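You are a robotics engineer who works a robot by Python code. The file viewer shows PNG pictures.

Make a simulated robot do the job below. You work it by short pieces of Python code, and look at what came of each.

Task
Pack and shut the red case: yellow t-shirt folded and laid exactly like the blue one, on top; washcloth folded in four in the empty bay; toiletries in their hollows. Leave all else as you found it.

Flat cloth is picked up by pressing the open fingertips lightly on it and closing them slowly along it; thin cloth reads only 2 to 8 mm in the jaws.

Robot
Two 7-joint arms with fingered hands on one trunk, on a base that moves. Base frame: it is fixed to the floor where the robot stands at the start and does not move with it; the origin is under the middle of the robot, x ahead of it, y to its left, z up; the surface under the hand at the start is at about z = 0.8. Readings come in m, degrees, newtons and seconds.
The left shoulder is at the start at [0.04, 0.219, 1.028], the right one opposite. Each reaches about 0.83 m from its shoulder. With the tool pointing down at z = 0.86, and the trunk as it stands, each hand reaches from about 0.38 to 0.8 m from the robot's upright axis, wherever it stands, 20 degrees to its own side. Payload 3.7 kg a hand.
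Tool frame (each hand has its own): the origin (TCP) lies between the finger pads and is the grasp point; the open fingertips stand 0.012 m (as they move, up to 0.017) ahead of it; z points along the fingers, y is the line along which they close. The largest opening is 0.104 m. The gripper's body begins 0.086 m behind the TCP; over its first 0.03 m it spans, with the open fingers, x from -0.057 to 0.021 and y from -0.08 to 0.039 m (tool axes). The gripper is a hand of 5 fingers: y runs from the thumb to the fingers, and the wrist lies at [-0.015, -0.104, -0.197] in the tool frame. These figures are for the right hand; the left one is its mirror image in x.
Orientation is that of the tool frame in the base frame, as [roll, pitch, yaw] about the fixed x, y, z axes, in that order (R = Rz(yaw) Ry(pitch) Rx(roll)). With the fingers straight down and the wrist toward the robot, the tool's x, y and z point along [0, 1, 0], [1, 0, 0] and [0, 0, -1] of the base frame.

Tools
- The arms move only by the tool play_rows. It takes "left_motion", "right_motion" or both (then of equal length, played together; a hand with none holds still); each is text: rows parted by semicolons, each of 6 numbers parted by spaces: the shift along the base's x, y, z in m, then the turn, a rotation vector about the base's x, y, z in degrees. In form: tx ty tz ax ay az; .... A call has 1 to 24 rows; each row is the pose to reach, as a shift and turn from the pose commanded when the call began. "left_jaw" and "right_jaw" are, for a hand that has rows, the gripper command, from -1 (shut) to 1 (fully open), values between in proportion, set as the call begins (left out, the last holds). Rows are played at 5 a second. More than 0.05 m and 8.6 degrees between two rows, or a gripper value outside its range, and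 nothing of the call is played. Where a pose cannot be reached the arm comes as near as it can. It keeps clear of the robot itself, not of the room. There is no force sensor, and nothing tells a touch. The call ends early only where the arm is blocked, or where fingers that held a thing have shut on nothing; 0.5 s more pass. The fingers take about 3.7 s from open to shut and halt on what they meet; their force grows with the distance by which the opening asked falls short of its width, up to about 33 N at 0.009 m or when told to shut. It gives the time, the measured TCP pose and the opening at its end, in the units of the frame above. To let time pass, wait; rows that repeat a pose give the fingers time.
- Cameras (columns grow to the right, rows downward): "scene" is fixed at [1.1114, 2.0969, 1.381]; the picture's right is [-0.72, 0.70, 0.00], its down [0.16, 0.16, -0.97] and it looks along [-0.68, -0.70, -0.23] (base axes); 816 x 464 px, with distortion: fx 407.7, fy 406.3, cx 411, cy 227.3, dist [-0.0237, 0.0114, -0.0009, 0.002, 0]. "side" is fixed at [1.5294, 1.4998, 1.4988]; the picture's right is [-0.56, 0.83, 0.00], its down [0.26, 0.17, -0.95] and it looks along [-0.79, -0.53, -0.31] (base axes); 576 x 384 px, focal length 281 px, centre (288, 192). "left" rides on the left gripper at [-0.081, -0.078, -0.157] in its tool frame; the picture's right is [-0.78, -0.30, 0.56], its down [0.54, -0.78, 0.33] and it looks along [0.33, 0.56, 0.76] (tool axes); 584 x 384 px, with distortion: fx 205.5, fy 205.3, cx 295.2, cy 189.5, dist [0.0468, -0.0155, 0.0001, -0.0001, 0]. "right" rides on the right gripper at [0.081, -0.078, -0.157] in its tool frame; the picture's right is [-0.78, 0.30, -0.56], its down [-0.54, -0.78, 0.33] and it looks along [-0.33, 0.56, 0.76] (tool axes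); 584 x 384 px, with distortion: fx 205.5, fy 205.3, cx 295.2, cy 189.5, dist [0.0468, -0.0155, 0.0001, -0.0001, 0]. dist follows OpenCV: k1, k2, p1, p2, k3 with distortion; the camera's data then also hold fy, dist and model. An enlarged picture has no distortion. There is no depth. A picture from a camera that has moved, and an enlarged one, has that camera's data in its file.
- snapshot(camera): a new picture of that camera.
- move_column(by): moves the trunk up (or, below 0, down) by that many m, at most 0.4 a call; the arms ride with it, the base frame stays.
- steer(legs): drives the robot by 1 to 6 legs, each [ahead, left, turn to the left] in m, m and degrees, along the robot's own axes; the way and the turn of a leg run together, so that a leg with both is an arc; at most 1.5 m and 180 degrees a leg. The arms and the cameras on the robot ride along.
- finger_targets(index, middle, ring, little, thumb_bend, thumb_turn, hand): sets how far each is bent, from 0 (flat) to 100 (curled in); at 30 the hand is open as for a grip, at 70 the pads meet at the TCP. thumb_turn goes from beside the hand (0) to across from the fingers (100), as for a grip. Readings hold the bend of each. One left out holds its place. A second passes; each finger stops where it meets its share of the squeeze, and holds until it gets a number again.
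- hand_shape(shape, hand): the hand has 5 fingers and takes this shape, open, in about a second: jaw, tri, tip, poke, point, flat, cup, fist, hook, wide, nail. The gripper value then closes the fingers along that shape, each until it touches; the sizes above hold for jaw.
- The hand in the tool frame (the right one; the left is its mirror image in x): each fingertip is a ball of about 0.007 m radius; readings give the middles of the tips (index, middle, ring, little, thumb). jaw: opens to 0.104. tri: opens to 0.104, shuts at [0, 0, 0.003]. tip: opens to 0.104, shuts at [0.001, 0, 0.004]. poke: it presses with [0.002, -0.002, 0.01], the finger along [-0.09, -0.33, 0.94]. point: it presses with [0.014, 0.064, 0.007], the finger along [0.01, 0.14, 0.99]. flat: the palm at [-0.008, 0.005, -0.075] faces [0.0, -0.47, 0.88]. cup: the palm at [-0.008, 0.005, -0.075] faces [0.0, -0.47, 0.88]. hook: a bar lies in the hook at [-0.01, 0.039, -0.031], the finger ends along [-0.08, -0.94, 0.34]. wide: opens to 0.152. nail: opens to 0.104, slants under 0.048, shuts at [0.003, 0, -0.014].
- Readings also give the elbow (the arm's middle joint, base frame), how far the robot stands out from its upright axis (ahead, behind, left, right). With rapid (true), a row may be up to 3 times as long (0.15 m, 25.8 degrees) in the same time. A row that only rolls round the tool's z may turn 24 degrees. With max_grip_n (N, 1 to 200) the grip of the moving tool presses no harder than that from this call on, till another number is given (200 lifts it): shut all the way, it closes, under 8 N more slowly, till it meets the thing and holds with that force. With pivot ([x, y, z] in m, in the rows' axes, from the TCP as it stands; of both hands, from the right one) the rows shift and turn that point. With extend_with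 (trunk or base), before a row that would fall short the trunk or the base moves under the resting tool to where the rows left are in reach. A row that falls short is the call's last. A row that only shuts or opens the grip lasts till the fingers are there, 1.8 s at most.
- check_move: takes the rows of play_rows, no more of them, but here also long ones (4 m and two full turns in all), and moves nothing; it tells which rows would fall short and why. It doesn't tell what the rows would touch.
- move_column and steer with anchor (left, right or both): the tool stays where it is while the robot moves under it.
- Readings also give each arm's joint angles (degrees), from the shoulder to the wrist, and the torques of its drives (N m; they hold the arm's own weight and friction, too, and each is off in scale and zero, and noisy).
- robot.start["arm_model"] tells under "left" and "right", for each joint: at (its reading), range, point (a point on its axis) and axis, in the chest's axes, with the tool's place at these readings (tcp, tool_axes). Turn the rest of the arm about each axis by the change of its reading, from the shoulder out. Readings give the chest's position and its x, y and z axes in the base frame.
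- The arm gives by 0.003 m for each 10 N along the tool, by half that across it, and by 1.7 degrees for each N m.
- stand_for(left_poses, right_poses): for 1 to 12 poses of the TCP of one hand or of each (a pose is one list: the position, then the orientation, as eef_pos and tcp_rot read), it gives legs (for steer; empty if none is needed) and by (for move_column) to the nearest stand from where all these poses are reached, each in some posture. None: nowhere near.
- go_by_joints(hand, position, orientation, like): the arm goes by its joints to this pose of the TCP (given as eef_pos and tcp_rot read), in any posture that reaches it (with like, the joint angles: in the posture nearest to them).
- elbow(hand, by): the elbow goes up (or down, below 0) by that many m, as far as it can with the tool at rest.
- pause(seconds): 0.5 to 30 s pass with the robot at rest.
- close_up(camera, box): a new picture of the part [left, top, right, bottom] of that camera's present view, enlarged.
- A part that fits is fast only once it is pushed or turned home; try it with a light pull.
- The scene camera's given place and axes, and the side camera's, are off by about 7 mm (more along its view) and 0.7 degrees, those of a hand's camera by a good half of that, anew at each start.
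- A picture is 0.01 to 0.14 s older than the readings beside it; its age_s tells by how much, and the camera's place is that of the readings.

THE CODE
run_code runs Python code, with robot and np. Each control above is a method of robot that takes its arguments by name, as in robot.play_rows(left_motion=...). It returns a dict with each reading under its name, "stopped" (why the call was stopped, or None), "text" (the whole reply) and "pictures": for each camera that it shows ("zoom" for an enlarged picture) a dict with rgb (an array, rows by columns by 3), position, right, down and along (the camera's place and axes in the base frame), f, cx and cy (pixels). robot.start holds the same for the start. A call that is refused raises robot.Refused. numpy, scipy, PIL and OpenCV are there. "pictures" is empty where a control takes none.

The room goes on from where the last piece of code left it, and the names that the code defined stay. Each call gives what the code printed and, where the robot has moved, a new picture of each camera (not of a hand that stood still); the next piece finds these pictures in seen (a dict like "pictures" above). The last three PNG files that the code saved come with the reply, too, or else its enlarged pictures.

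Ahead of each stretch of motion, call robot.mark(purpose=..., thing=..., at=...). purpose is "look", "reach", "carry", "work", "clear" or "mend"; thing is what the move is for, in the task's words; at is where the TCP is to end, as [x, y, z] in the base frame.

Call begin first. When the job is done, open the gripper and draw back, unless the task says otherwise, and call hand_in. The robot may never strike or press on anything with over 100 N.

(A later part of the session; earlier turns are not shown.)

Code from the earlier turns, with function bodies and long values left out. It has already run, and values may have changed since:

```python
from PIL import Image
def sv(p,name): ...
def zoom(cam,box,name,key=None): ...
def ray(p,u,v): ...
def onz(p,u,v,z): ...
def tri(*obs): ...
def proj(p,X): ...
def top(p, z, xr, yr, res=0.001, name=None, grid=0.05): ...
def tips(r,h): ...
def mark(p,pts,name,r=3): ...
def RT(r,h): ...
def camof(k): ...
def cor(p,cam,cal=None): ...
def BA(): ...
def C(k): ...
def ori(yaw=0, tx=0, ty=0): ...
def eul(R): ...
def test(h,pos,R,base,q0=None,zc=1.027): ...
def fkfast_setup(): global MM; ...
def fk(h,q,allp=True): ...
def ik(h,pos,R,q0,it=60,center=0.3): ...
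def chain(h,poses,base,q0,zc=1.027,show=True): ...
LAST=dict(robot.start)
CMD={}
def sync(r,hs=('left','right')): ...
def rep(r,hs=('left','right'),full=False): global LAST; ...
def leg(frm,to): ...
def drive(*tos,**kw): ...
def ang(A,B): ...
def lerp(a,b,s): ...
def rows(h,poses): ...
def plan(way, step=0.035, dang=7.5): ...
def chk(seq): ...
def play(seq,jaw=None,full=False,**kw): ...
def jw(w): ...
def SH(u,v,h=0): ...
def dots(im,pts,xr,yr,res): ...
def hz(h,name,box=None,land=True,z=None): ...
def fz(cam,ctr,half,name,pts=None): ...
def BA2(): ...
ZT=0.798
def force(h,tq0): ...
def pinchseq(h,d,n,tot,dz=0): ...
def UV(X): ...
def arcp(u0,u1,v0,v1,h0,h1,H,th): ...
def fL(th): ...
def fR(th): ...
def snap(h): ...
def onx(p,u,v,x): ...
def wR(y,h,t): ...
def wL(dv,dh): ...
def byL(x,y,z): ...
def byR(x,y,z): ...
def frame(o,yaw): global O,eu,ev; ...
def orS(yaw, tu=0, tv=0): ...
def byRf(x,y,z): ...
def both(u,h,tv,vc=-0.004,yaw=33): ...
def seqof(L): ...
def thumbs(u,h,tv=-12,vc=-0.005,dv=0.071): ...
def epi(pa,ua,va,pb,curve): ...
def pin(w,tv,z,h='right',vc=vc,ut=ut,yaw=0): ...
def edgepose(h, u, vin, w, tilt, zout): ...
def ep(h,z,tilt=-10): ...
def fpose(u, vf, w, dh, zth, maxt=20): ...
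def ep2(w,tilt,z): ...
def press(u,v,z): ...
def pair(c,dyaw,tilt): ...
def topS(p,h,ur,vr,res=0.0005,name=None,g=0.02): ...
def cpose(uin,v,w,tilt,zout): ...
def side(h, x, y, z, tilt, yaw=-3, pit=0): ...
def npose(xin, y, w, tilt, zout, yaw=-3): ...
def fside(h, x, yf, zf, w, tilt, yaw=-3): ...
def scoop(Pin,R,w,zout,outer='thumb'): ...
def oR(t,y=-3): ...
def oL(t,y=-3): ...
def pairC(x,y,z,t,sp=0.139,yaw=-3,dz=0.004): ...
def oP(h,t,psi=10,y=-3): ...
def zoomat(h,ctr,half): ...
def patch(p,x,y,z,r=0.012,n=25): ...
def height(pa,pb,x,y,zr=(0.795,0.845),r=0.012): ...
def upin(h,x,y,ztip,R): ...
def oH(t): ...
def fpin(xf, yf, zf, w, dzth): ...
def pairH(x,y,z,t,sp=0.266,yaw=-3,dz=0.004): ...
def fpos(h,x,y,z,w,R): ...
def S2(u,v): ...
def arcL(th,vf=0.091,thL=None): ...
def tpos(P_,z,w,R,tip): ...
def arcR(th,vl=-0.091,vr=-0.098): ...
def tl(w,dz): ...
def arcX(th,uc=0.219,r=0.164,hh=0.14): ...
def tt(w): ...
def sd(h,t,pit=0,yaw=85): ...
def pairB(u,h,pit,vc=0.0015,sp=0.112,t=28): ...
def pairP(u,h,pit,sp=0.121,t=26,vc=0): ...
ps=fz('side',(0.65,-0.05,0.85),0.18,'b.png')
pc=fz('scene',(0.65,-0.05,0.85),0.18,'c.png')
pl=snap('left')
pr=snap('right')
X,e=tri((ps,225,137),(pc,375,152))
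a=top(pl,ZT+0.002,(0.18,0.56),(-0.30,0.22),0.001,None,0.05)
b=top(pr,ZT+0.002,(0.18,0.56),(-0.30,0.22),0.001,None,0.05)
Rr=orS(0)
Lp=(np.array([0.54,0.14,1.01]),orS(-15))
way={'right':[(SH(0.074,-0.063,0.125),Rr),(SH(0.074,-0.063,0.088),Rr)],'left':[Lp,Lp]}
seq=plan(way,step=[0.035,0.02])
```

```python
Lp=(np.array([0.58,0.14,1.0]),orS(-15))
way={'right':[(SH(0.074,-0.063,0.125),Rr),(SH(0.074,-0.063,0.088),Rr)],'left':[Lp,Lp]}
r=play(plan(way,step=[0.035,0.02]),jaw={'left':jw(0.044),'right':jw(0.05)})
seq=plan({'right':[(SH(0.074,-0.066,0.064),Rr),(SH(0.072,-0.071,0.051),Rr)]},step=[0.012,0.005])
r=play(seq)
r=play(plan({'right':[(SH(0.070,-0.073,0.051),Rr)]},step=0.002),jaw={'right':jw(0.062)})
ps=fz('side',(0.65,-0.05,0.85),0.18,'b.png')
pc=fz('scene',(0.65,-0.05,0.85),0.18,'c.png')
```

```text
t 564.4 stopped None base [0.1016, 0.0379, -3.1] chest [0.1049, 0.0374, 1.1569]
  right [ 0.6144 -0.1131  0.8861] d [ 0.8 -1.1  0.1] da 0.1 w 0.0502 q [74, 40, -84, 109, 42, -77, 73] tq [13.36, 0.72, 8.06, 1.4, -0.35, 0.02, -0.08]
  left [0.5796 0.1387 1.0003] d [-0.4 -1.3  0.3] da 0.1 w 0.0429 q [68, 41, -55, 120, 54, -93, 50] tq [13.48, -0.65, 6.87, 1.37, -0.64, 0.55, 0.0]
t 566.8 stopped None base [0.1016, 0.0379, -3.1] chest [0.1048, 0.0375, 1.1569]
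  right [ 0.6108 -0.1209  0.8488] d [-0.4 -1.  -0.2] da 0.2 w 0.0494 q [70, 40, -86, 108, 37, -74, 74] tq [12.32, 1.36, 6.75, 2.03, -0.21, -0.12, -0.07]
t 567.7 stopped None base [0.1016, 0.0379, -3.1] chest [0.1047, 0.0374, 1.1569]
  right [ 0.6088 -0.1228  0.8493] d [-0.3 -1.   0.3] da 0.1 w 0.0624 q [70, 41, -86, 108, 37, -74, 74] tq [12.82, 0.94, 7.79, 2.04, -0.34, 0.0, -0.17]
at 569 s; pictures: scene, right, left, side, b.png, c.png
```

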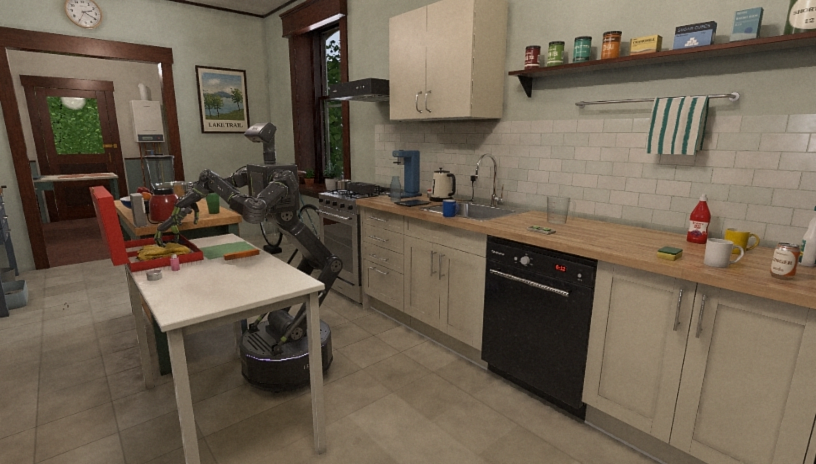

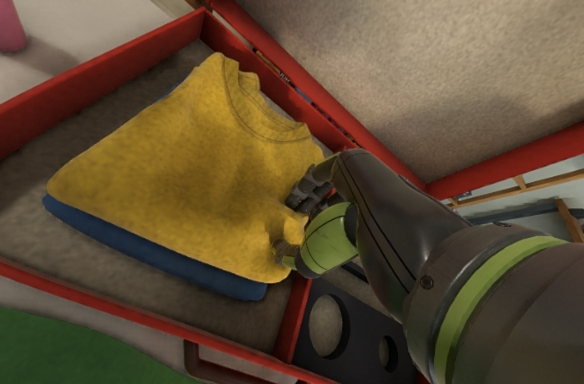

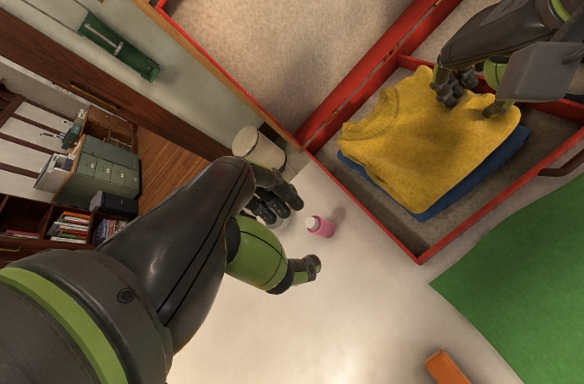

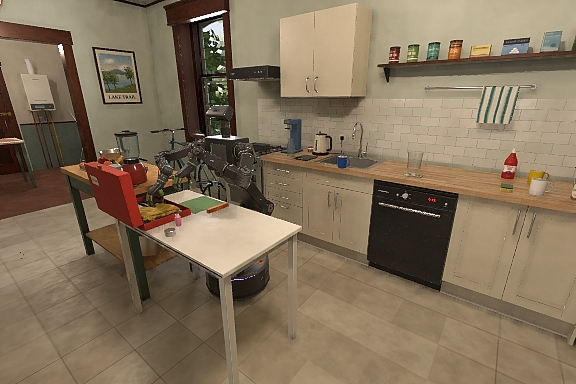

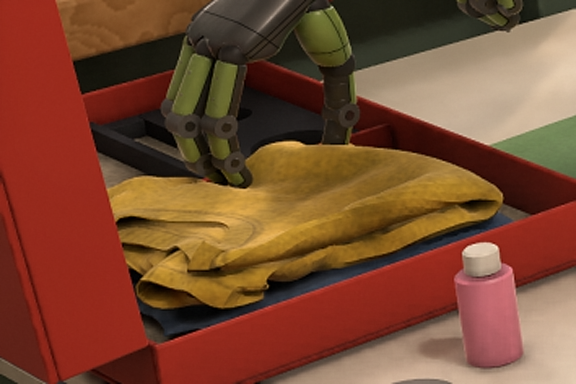

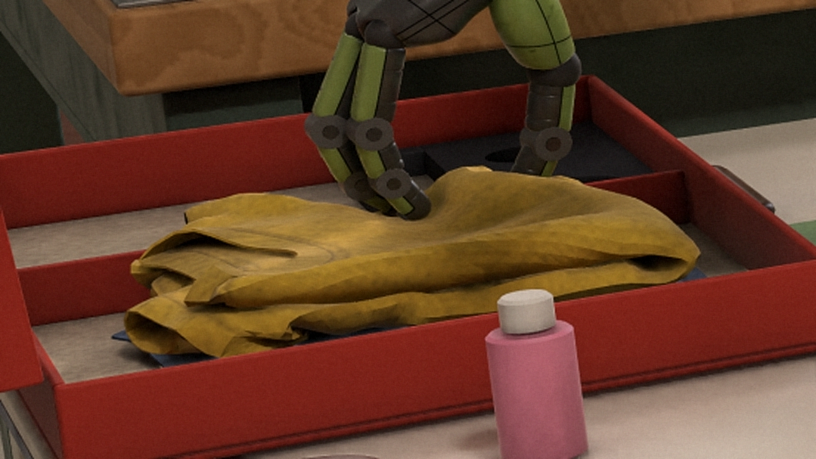

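```python
r=play(plan({'right':[(SH(0.069,-0.073,0.045),Rr)]},step=0.003))
r=play(plan({'right':[(SH(0.064,-0.073,0.045),Rr)]},step=0.002),jaw={'right':jw(0.077)})
robot.mark(purpose='clear',thing='yellow t-shirt',at=[0.57,-0.10,1.0])
r=play(plan({'right':[(SH(0.064,-0.073,0.085),Rr)]},step=0.015))
r=play(plan({'right':[(np.array([0.57,-0.10,0.99]),orS(15))]},step=0.035),jaw={'right':jw(0.044)})
ps=fz('side',(0.65,-0.05,0.85),0.18,'b.png')
pc=fz('scene',(0.65,-0.05,0.85),0.18,'c.png')
pl=snap('left');pr=snap('right')
a=topS(pl,0.045,(-0.06,0.3),(-0.16,0.16),0.0007,None,0.05);b=topS(pr,0.045,(-0.06,0.3),(-0.16,0.16),0.0007,None,0.05)
Image.fromarray(np.hstack([a,b])).save('a.png')
```

```text
t 572.1 stopped None base [0.1016, 0.0379, -3.1] chest [0.1044, 0.0375, 1.1569]
  right [ 0.6088 -0.1229  0.845 ] d [ 0.7 -1.2  2. ] da 0.3 w 0.0324 q [70, 41, -86, 108, 36, -73, 74] tq [9.9, 0.17, 5.4, 1.47, 0.17, -0.11, -0.1]
t 573.3 stopped None base [0.1016, 0.0379, -3.1] chest [0.1039, 0.037, 1.1569]
  right [ 0.6025 -0.1225  0.8435] d [-0.6 -1.1  0.5] da 0.2 w 0.0799 q [69, 41, -86, 110, 36, -74, 75] tq [11.9, 1.74, 6.62, 0.93, -0.44, 0.01, -0.11]
t 574.5 stopped stopped in row 3 (right hand): the held thing left the tool; the commanded pose is now the measured one base [0.1017, 0.0379, -3.1] chest [0.1046, 0.0372, 1.1571]
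  right [ 0.603  -0.1222  0.8828] d [-0.1 -0.8 -0.2] da 0.1 w 0.0718 q [74, 42, -85, 112, 41, -77, 74] tq [13.25, 0.32, 8.11, 1.59, -0.28, 0.03, -0.13]
!! clock: 574.5
left_eef_pos: [0.5796, 0.1386, 1.0001]
left_tcp_rot: [179.9, 0.0, 71.9]
left_width: 0.0429
left_shape: jaw
left_bend: [53.0, 53.0, 53.0, 54.0, 54.0, 100.0]
left_fingertips: [[-0.0063, 0.0285, 0.0033], [0.0106, 0.0295, 0.0039], [0.0266, 0.03, -0.0001], [0.0418, 0.031, -0.013], [-0.0006, -0.0304, 0.0038]]
left_joint angles: [68.9, 41.5, -56.0, 120.3, 54.7, -92.3, 50.5]
left_joint torques: [12.59, 0.19, 7.14, 1.79, -0.63, 0.66, -0.07]
left_elbow: [0.3992, 0.4398, 1.0781]
right_eef_pos:
t 575.7 stopped None base [0.1016, 0.0379, -3.1] chest [0.1043, 0.0373, 1.1559]
  right [ 0.5695 -0.1009  0.9901] d [-0.5 -0.9  0.1] da 0.2 w 0.0443 q [86, 45, -78, 120, 59, -80, 60] tq [12.35, -0.15, 7.46, 0.49, -0.28, 0.15, -0.05]
at 576 s; pictures: scene, right, side, b.png, c.png, a.png
```

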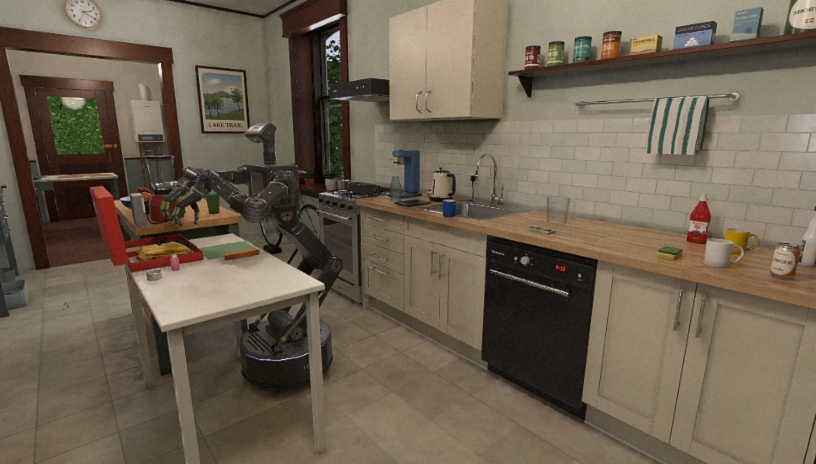

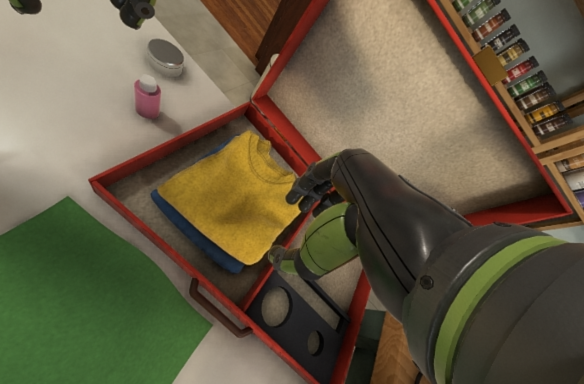

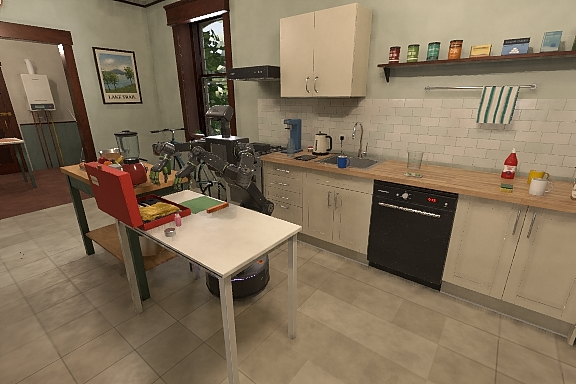

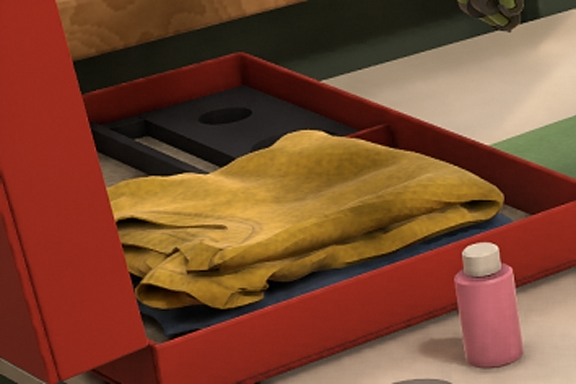

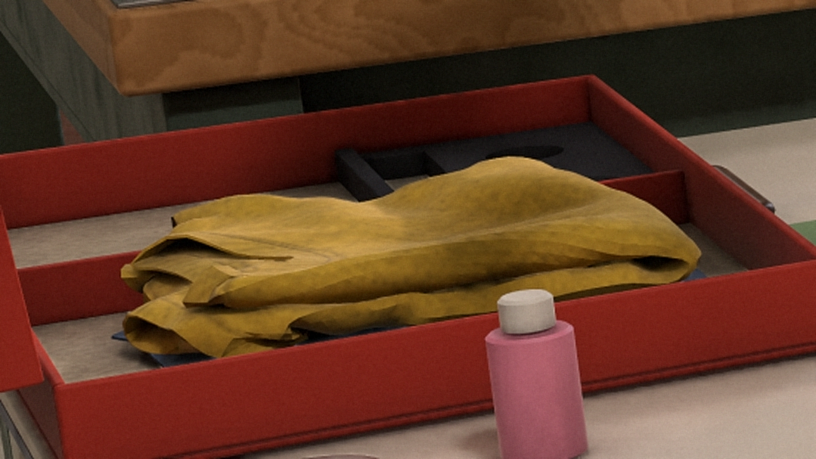

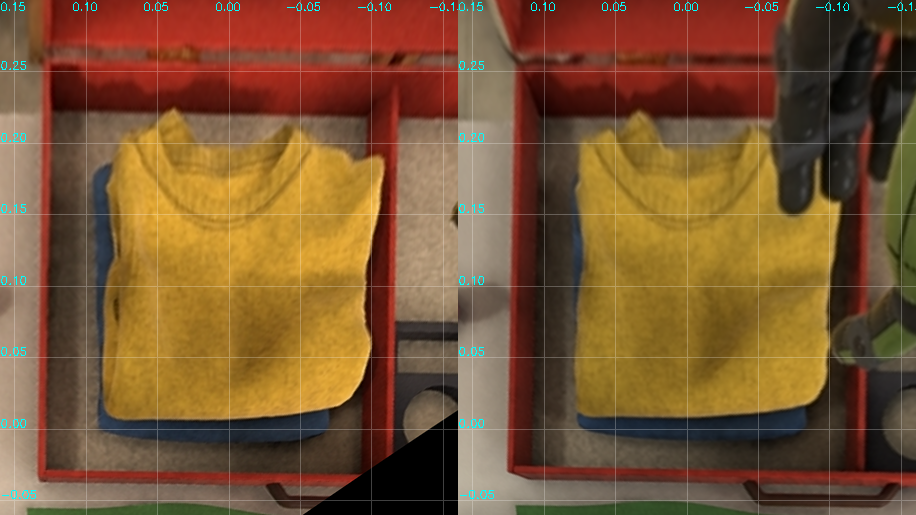

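```python
X,e=tri((ps,310,130),(pc,505,156));print(UV(X),e)
robot.mark(purpose='work',thing='yellow t-shirt',at=SH(0.0,-0.07,0.06).tolist())
Rt=orS(0,0,16);w=0.044
def fp(u,v,h): return tpos(S2(u,v),ZT+h,w,Rt,'fingers')
way={'right':[fp(0.088,-0.064,0.085),fp(0.082,-0.064,0.054),fp(0.055,-0.065,0.051),fp(0.022,-0.066,0.051),fp(0.010,-0.066,0.062)]}
seq=plan(way,step=[0.035,0.012,0.008,0.008,0.008]);chk(seq)
r=play(seq)
robot.mark(purpose='clear',thing='yellow t-shirt',at=[0.57,-0.10,0.99])
r=play(plan({'right':[fp(0.012,-0.066,0.10),(np.array([0.57,-0.10,0.99]),orS(15))]},step=[0.02,0.035]))
ps=fz('side',(0.65,-0.05,0.85),0.18,'b.png')
pc=fz('scene',(0.65,-0.05,0.85),0.18,'c.png')
pl=snap('left');pr=snap('right')
a=topS(pl,0.045,(-0.06,0.3),(-0.16,0.16),0.0007,None,0.05);b=topS(pr,0.045,(-0.06,0.3),(-0.16,0.16),0.0007,None,0.05)
Image.fromarray(np.hstack([a,b])).save('a.png')
```

```text
[ 0.0564 -0.0635  0.0668] [0.0005, 0.0005]
every row is in reach
right fingertips at the last pose, as now bent (base frame): [[0.55, -0.107, 0.86], [0.549, -0.124, 0.86], [0.55, -0.141, 0.863], [0.554, -0.155, 0.874], [0.493, -0.11, 0.877]]
t 579.5 stopped None base [0.1016, 0.0379, -3.1] chest [0.1043, 0.0373, 1.1567]
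  right [ 0.5223 -0.1107  0.8708] d [-0.1 -0.5 -0.6] da 0.2 w 0.0446 q [74, 42, -84, 117, 57, -85, 75] tq [12.49, 0.63, 7.29, 1.29, -0.06, -0.09, -0.06]
t 581.4 stopped None base [0.1016, 0.0379, -3.1] chest [0.1047, 0.037, 1.1571]
  right [ 0.5696 -0.1008  0.9895] d [-0.4 -0.8 -0.5] da 0.3 w 0.0446 q [84, 45, -77, 120, 59, -80, 60] tq [12.83, -0.25, 7.66, -0.24, -0.22, 0.09, -0.13]
at 581 s; pictures: scene, side, b.png, c.png, a.png
```

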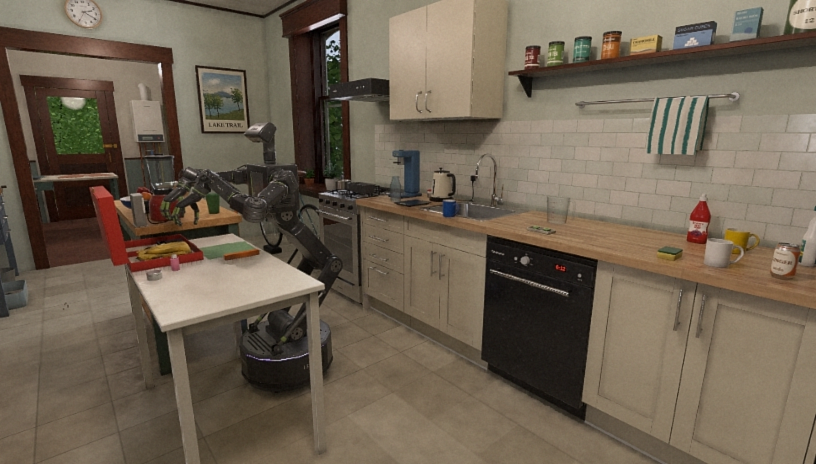

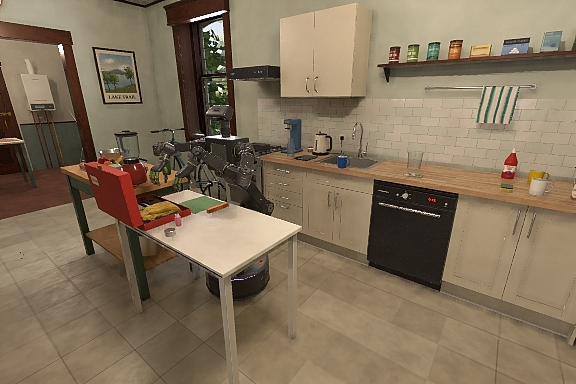

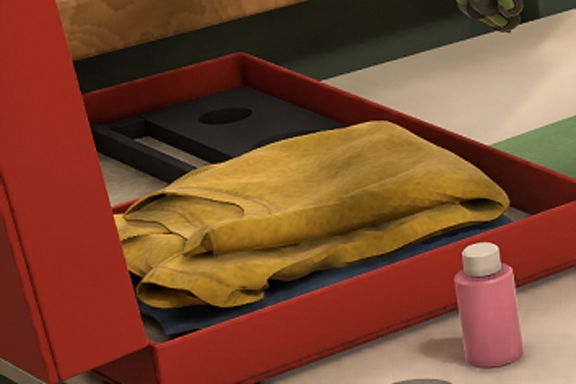

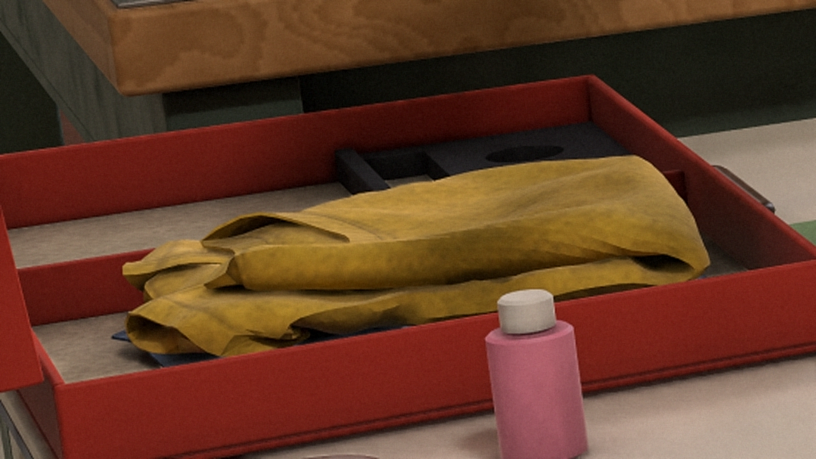

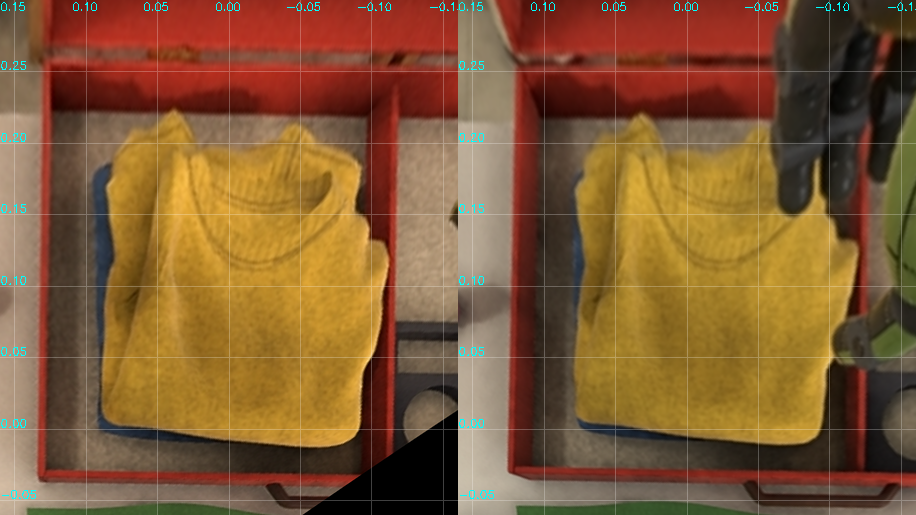

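```python
X,e=tri((ps,385,121),(pc,635,156));print(UV(X),e)
X,e=tri((ps,282,145),(pc,468,172));print(UV(X),e)
robot.mark(purpose='mend',thing='yellow t-shirt',at=SH(0.11,-0.065,0.054).tolist())
piv=np.array([0.09,0.053]);c0=np.array([0.071,-0.061])
def rp(a,h,y0=-6):
    t=np.radians(a);R2=np.array([[np.cos(t),-np.sin(t)],[np.sin(t),np.cos(t)]]);c=piv+R2@(c0-piv)
    return (SH(c[0],c[1],h),orS(y0+a,0,2))
way={'right':[rp(0,0.095),rp(0,0.065),rp(0,0.054),rp(6,0.054),rp(12,0.054),rp(18,0.054)]}
seq=plan(way,step=[0.035,0.012,0.005,0.005,0.005,0.005]);chk(seq)
r=play(seq)
pl=snap('left');pr=snap('right')
a=topS(pl,0.045,(-0.06,0.3),(-0.16,0.16),0.0007,None,0.05);b=topS(pr,0.045,(-0.06,0.3),(-0.16,0.16),0.0007,None,0.05)
Image.fromarray(np.hstack([a,b])).save('a.png')
ps=fz('side',(0.65,-0.05,0.85),0.18,'b.png')
pc=fz('scene',(0.65,-0.05,0.85),0.18,'c.png')
```

```text
[ 0.0015 -0.0697  0.0557] [0.0, 0.0]
[ 0.0704 -0.0747  0.0586] [0.0, 0.0]
every row is in reach
right fingertips at the last pose, as now bent (base frame): [[0.674, -0.103, 0.847], [0.678, -0.119, 0.847], [0.681, -0.136, 0.851], [0.685, -0.15, 0.863], [0.617, -0.118, 0.85]]
t 585.7 stopped None base [0.1016, 0.0379, -3.1] chest [0.1049, 0.0373, 1.1565]
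  right [ 0.6467 -0.1132  0.8516] d [-0.1 -1.2 -0.4] da 0.1 w 0.0446 q [74, 38, -87, 97, 48, -62, 56] tq [14.43, 1.32, 8.24, 1.52, -0.13, 0.33, -0.09]
at 587 s; pictures: scene, right, side, a.png, b.png, c.png
```

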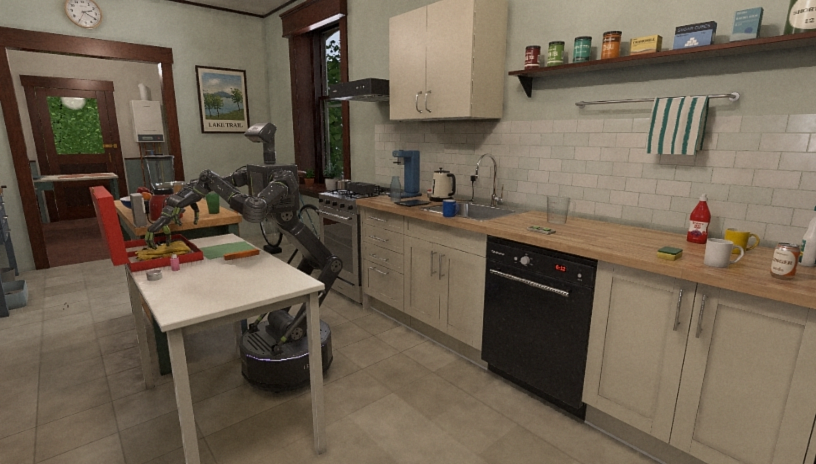

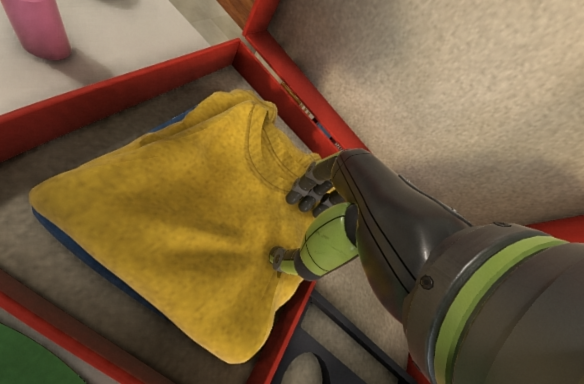

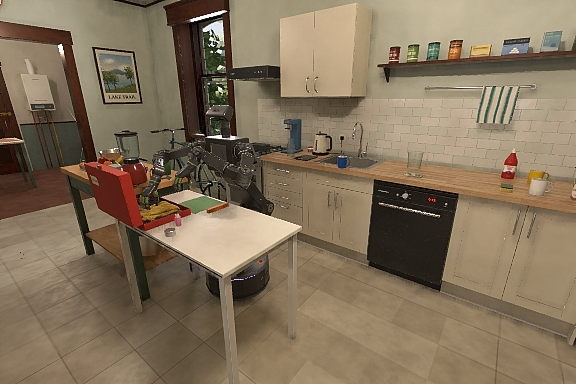

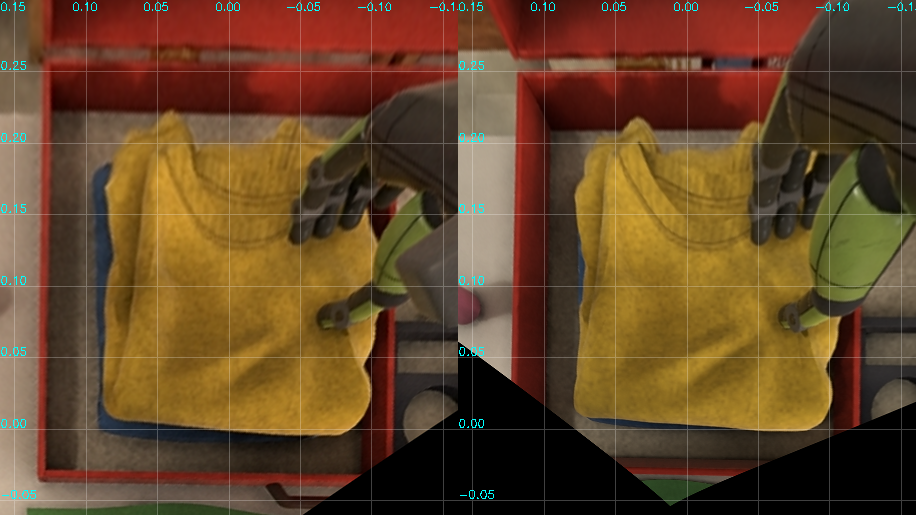

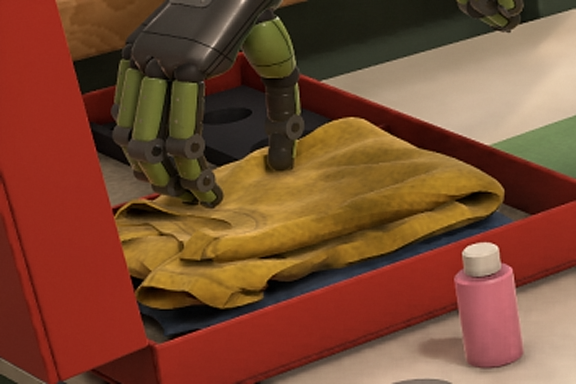

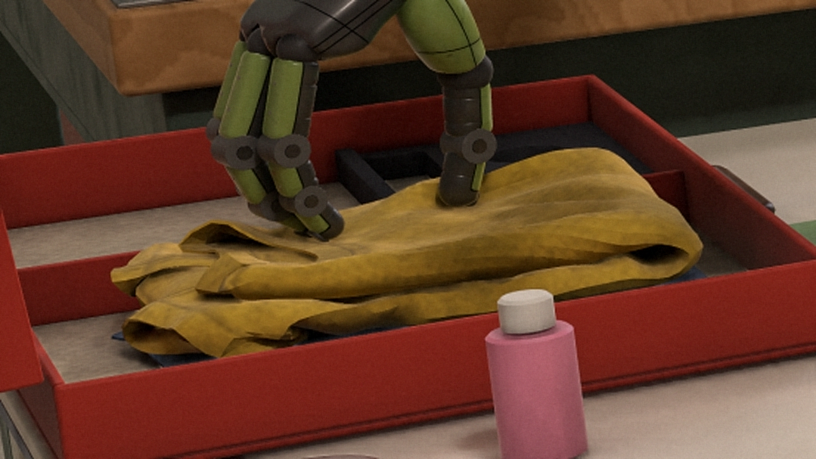

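```python
c=UV(CMD['right'][0])
way={'right':[(SH(c[0]+0.003,c[1]+0.003,0.0525),orS(13,0,2)),(SH(c[0]+0.018,c[1]+0.018,0.0525),orS(17,0,2))]}
r=play(plan(way,step=0.004))
pl=snap('left');pr=snap('right')
a=topS(pl,0.045,(-0.06,0.3),(-0.16,0.16),0.0007,None,0.05);b=topS(pr,0.045,(-0.06,0.3),(-0.16,0.16),0.0007,None,0.05)
Image.fromarray(np.hstack([a,b])).save('a.png')
ps=fz('side',(0.65,-0.05,0.85),0.18,'b.png')
pc=fz('scene',(0.65,-0.05,0.85),0.18,'c.png')
```

```text
t 591.9 stopped None base [0.1016, 0.0379, -3.1] chest [0.1049, 0.0372, 1.1565]
  right [ 0.6656 -0.0957  0.8506] d [-0.1 -0.7  0.1] da 0.1 w 0.0443 q [74, 35, -87, 91, 52, -58, 49] tq [15.41, -0.3, 7.71, 1.7, -0.12, 0.33, -0.14]
at 594 s; pictures: scene, right, side, a.png, b.png, c.png
```

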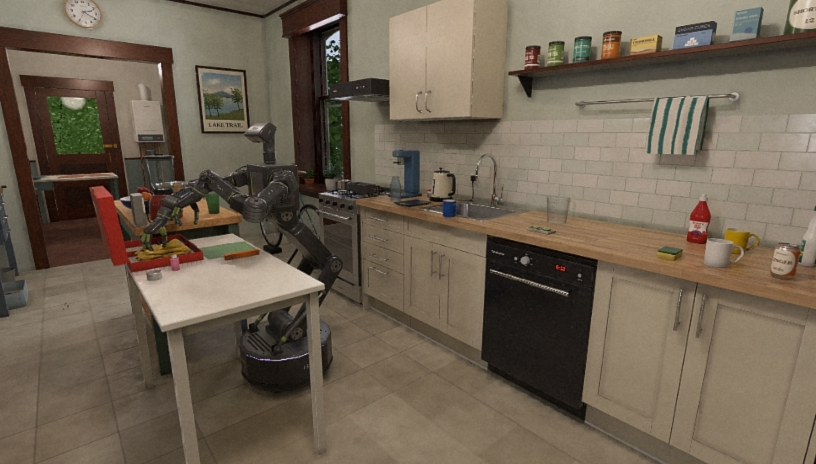

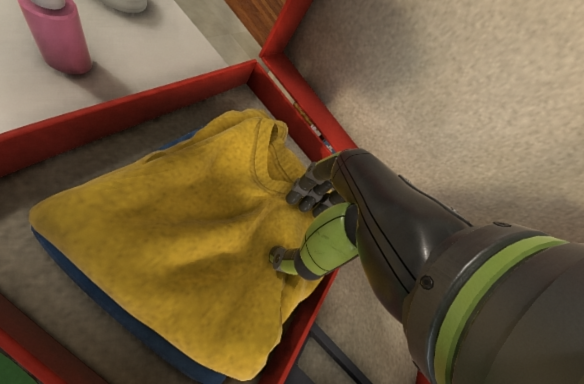

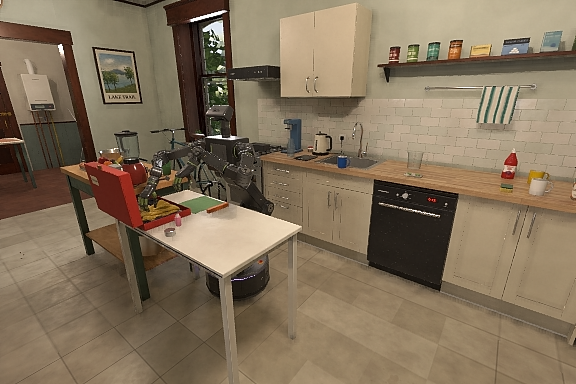

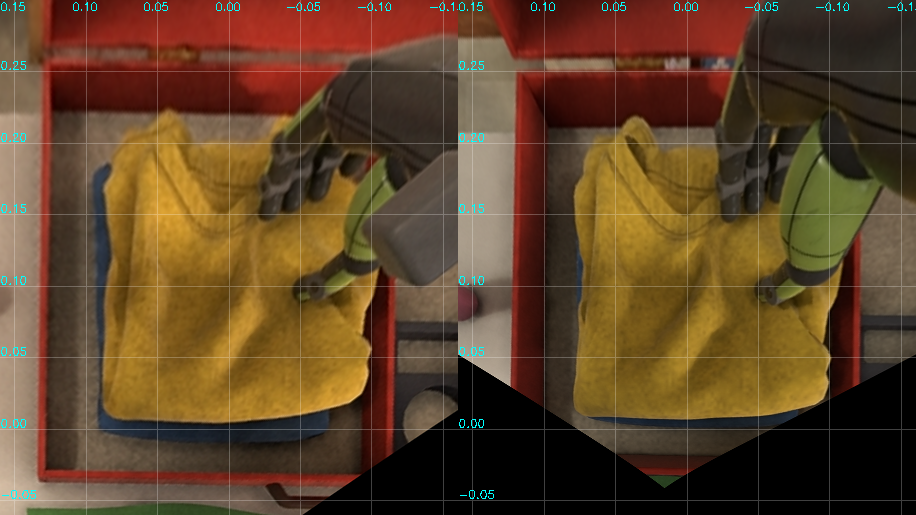

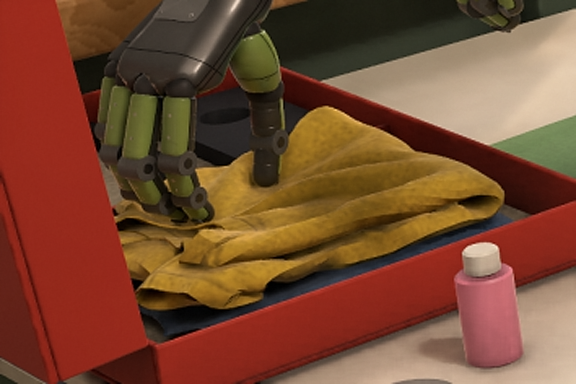

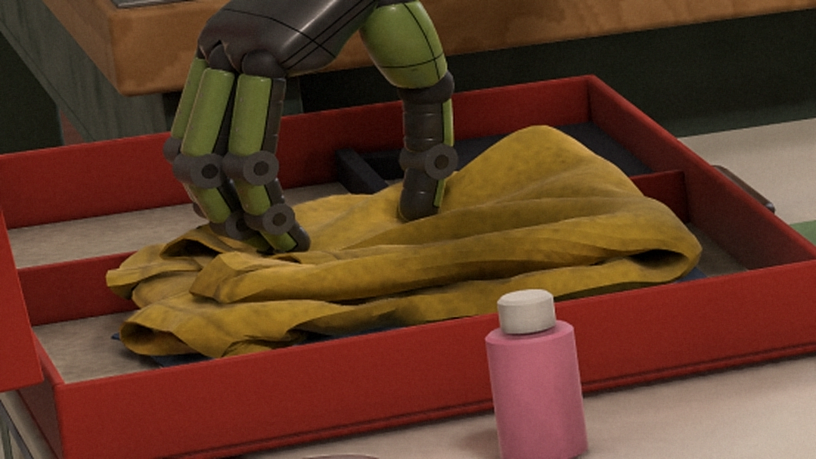

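```python
c=UV(CMD['right'][0])
way={'right':[(SH(c[0]-0.011,c[1]-0.009,0.0525),orS(15,0,2)),(SH(c[0]-0.012,c[1]-0.009,0.065),orS(15,0,2)),(SH(c[0]-0.012,c[1]-0.005,0.10),orS(15,0,2))]}
r=play(plan(way,step=[0.004,0.007,0.02]))
def shirtlook():
    global pl,pr,ps,pc
    pl=snap('left');pr=snap('right')
    a=topS(pl,0.045,(-0.06,0.3),(-0.16,0.16),0.0007,None,0.05);b=topS(pr,0.045,(-0.06,0.3),(-0.16,0.16),0.0007,None,0.05)
    Image.fromarray(np.hstack([a,b])).save('a.png')
    ps=fz('side',(0.65,-0.05,0.85),0.18,'b.png')
    pc=fz('scene',(0.65,-0.05,0.85),0.18,'c.png')
shirtlook()
```

```text
t 598.3 stopped None base [0.1016, 0.0379, -3.1] chest [0.1051, 0.0374, 1.157]
  right [ 0.6528 -0.1     0.8973] d [-0.7 -0.7 -0.7] da 0.2 w 0.0443 q [79, 37, -85, 97, 55, -64, 51] tq [15.61, -0.61, 8.38, 0.98, -0.16, 0.34, -0.09]
at 598 s; pictures: scene, right, side, a.png, b.png, c.png
```

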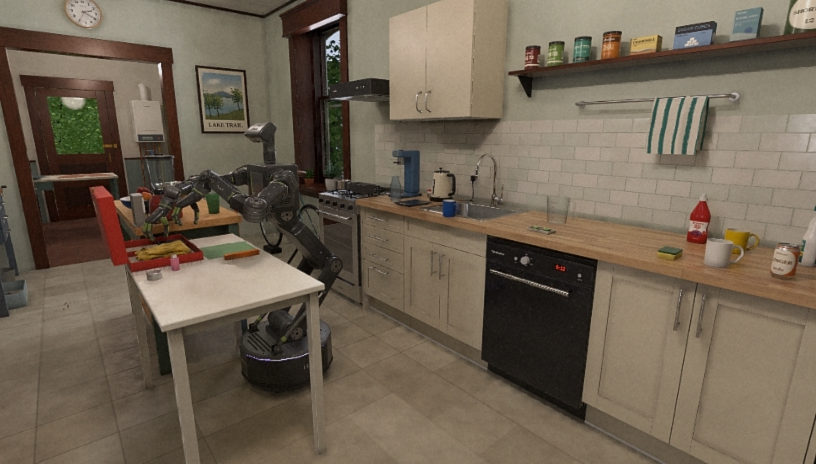

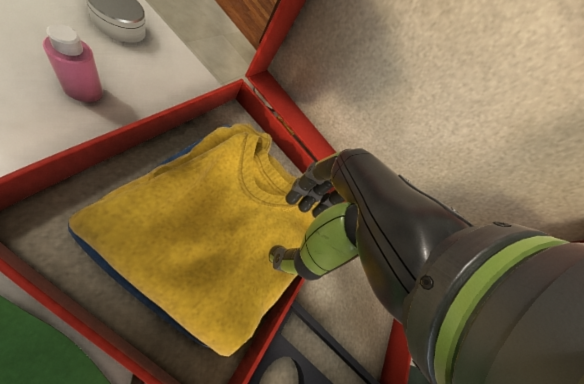

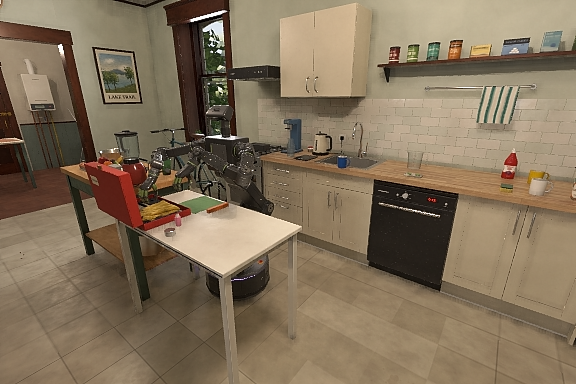

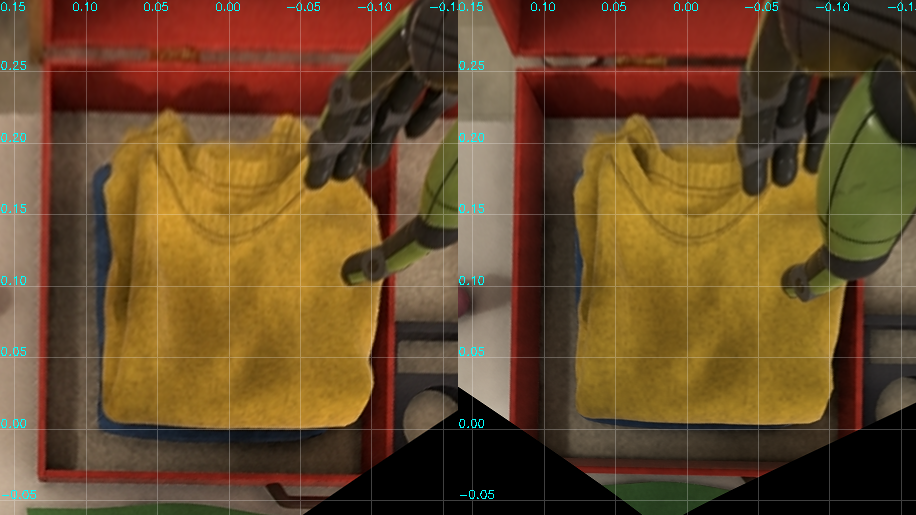

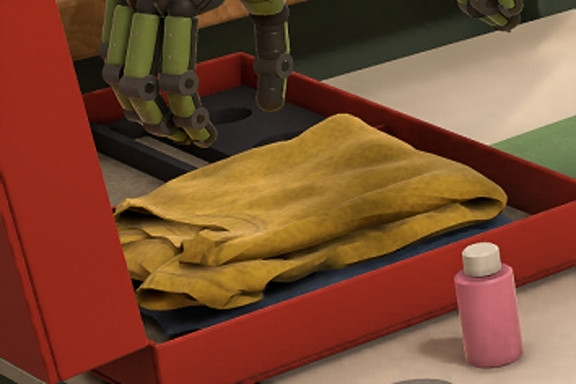

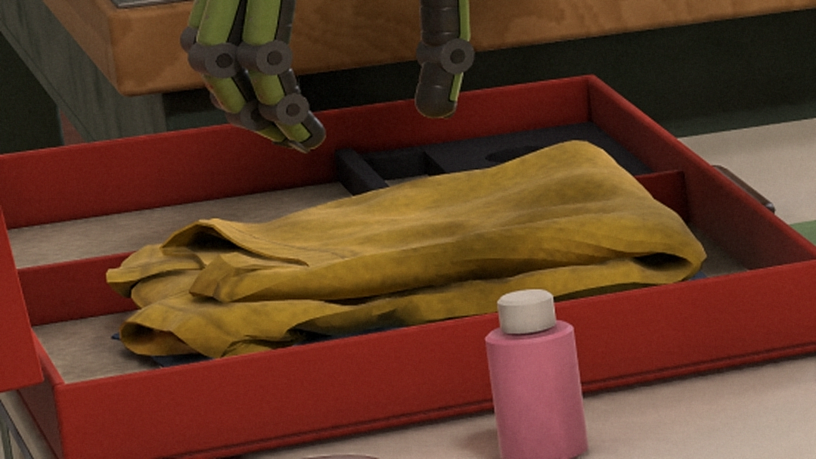

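```python
frame((0.2355,-0.006),-5.4)
def wp(u,h,ty,sp=0.18,yw=15): return {'right':(SH(u,-sp/2,h),orS(yw,0,ty)),'left':(SH(u,sp/2,h+0.007),orS(-yw,0,ty))}
L=[wp(0.1,0.19,0),wp(0.01,0.04,10),wp(0.03,0.008,0),wp(0.03,0.12,-10),wp(0.15,0.03,26)]
for h in ('left','right'): chain(h,[x[h] for x in L],(-0.2,0.035,-5.4),np.array(LAST[h+'_joint angles']),1.157)
robot.mark(purpose='reach',thing='washcloth',at=SH(0.01,-0.09,0.04).tolist())
r=play(plan({'right':[(np.array([0.585,-0.075,0.98]),orS(17))]},step=0.035))
r=drive((-0.20,0.035,-5.4))
pl=snap('left');pr=snap('right')
a=topS(pl,0.002,(-0.06,0.3),(-0.2,0.2),0.0008,None,0.05);b=topS(pr,0.002,(-0.06,0.3),(-0.2,0.2),0.0008,None,0.05)
Image.fromarray(np.hstack([a,b])).save('a.png')
```

```text
left [0.34 0.07 1.  ] err 0.000 0.0 marg 36 [ 83.  36. -75. 104.  58. -79.  52.] elb [0.15 0.39 1.13]
  left [0.25 0.08 0.85] err 0.000 0.0 marg 30 [ 71.  40. -87. 113.  50. -72.  64.] elb [0.12 0.41 1.08]
  left [0.27 0.08 0.81] err 0.000 0.0 marg 30 [ 65.  40. -89. 113.  32. -67.  69.] elb [0.11 0.41 1.05]
  left [0.27 0.08 0.92] err 0.000 0.0 marg 17 [ 77.  43. -88. 126.  34. -76.  73.] elb [0.12 0.43 1.11]
  left [0.39 0.07 0.84] err 0.000 0.0 marg 40 [ 78.  17. -88.  54.  83. -69.  25.] elb [0.17 0.29 1.1 ]
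  right [ 0.33 -0.11  0.99] err 0.000 0.0 marg 40 [ 91.  37. -86. 104.  62. -72.  56.] elb [ 0.07 -0.39  1.16]
  right [ 0.24 -0.1   0.84] err 0.000 0.0 marg 31 [ 76.  39. -94. 113.  51. -68.  67.] elb [ 0.05 -0.4   1.09]
  right [ 0.26 -0.1   0.81] err 0.000 0.0 marg 31 [ 68.  39. -94. 112.  32. -65.  71.] elb [ 0.04 -0.39  1.06]
  right [ 0.26 -0.1   0.92] err 0.000 0.0 marg 18 [ 79.  43. -91. 126.  33. -75.  74.] elb [ 0.04 -0.41  1.11]
  right [ 0.38 -0.11  0.83] err 0.000 0.0 marg 39 [ 79.  17. -90.  54.  84. -68.  24.] elb [ 0.12 -0.29  1.1 ]
t 600.0 stopped None base [0.1016, 0.0379, -3.1] chest [0.1049, 0.0374, 1.157]
  right [ 0.5847 -0.0756  0.9804] d [-0.3 -0.6  0.4] da 0.3 w 0.0443 q [86, 40, -80, 115, 58, -79, 62] tq [13.59, 0.09, 8.37, -0.15, -0.32, 0.19, -0.05]
legs [[-0.3006, -0.0252, -2.3]]
t 602.7 stopped None base [-0.203, 0.033, -5.1] chest [-0.2009, 0.0336, 1.1572]
  left [0.2777 0.117  1.0002] d [0. 0. 0.] da 0.0 w 0.0429 q [69, 42, -56, 120, 55, -92, 50] tq [12.89, -0.71, 6.98, 1.3, -0.57, 0.64, -0.07]
  right [ 0.2758 -0.0974  0.9808] d [0. 0. 0.] da 0.0 w 0.0443 q [86, 40, -80, 116, 57, -79, 62] tq [12.88, -0.33, 7.65, -0.26, -0.3, 0.26, -0.05]
at 603 s; pictures: scene, right, left, side, a.png
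```

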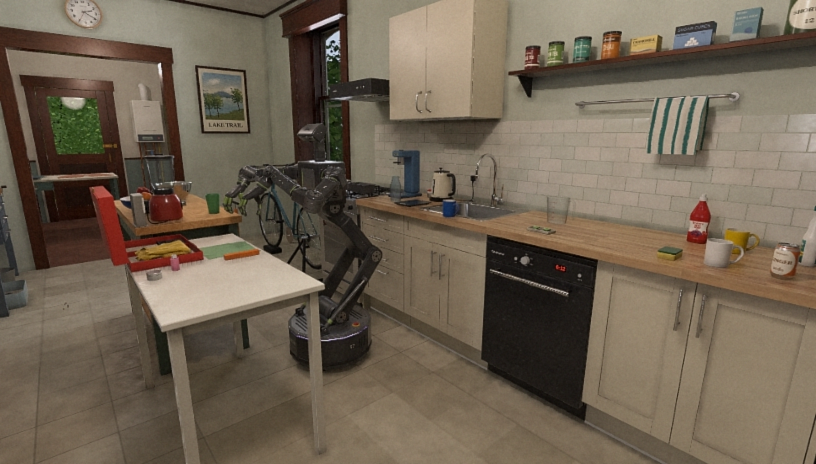

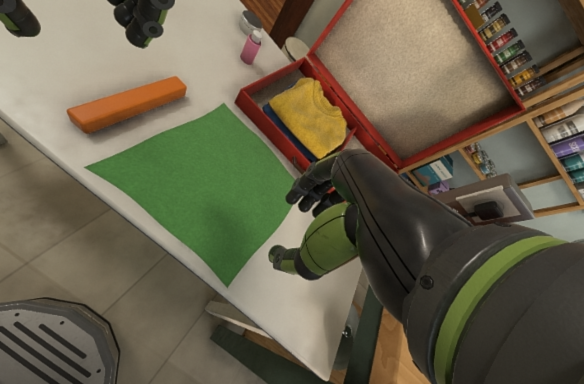

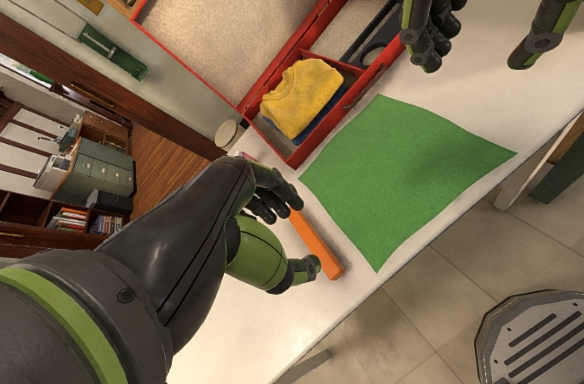

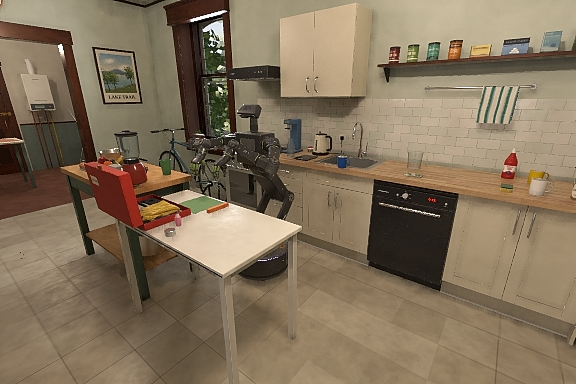

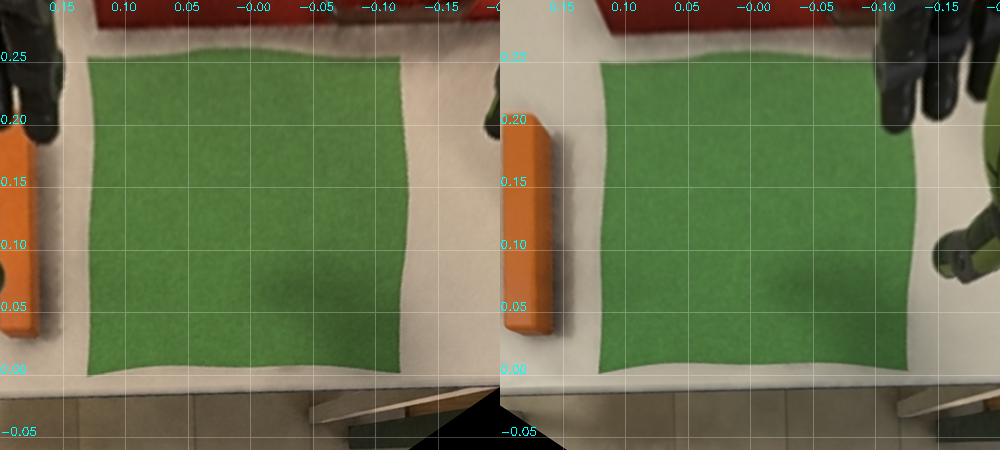

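```python
w0=0.034
RW={'right':orS(12,0,-3.5),'left':orS(-12,0,-3.5)}
PIN={'right':S2(0.044,-0.086),'left':S2(0.042,0.088)}
ZO={'right':0.8025,'left':0.809}
way={h:[scoop(PIN[h],RW[h],w0,ZO[h]+0.07),scoop(PIN[h],RW[h],w0,ZO[h]+0.018)] for h in RW}
seq=plan(way,step=[0.035,0.02]);chk(seq)
r=play(seq,jaw={'left':jw(w0),'right':jw(w0)})
for h in RW: print(h,[UV(t).round(3) for t in tips(LAST,h)])
a=hz('left','a.png');b=hz('right','b.png')
pl=snap('left');pr=snap('right')
a=topS(pl,0.002,(-0.04,0.1),(0.02,0.17),0.0003,None,0.02);b=topS(pr,0.002,(-0.04,0.1),(-0.17,-0.02),0.0003,None,0.02)
Image.fromarray(np.hstack([a,b])).save('c.png')
```

```text
every row is in reach
left fingertips at the last pose, as now bent (base frame): [[0.289, 0.07, 0.83], [0.294, 0.086, 0.83], [0.299, 0.101, 0.834], [0.304, 0.116, 0.847], [0.234, 0.094, 0.827]]
right fingertips at the last pose, as now bent (base frame): [[0.275, -0.09, 0.823], [0.277, -0.107, 0.823], [0.28, -0.123, 0.827], [0.283, -0.137, 0.839], [0.217, -0.102, 0.82]]
t 604.5 stopped None base [-0.203, 0.033, -5.1] chest [-0.2008, 0.0333, 1.1577]
  right [ 0.2464 -0.0982  0.8253] d [-0.6  0.3 -0.1] da 0.1 w 0.034 q [66, 40, -91, 118, 26, -72, 76] tq [11.47, 0.78, 7.5, 2.75, -0.58, 0.03, -0.02]
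  left [0.2625 0.085  0.8317] d [ 0.2  0.1 -0.2] da 0.3 w 0.0335 q [50, 38, -70, 118, 24, -78, 61] tq [11.32, 0.52, 6.91, 3.63, -0.67, 0.54, -0.08]
right [array([ 0.042, -0.08 ,  0.025]), array([ 0.045, -0.096,  0.025]), array([ 0.05 , -0.114,  0.03 ]), array([ 0.054, -0.127,  0.042]), array([-0.005, -0.097,  0.023])]
left [array([0.04 , 0.082, 0.031]), array([0.045, 0.098, 0.031]), array([0.048, 0.115, 0.036]), array([0.053, 0.13 , 0.048]), array([-0.006,  0.098,  0.029])]
at 604 s; pictures: scene, right, left, side, a.png, b.png, c.png
```

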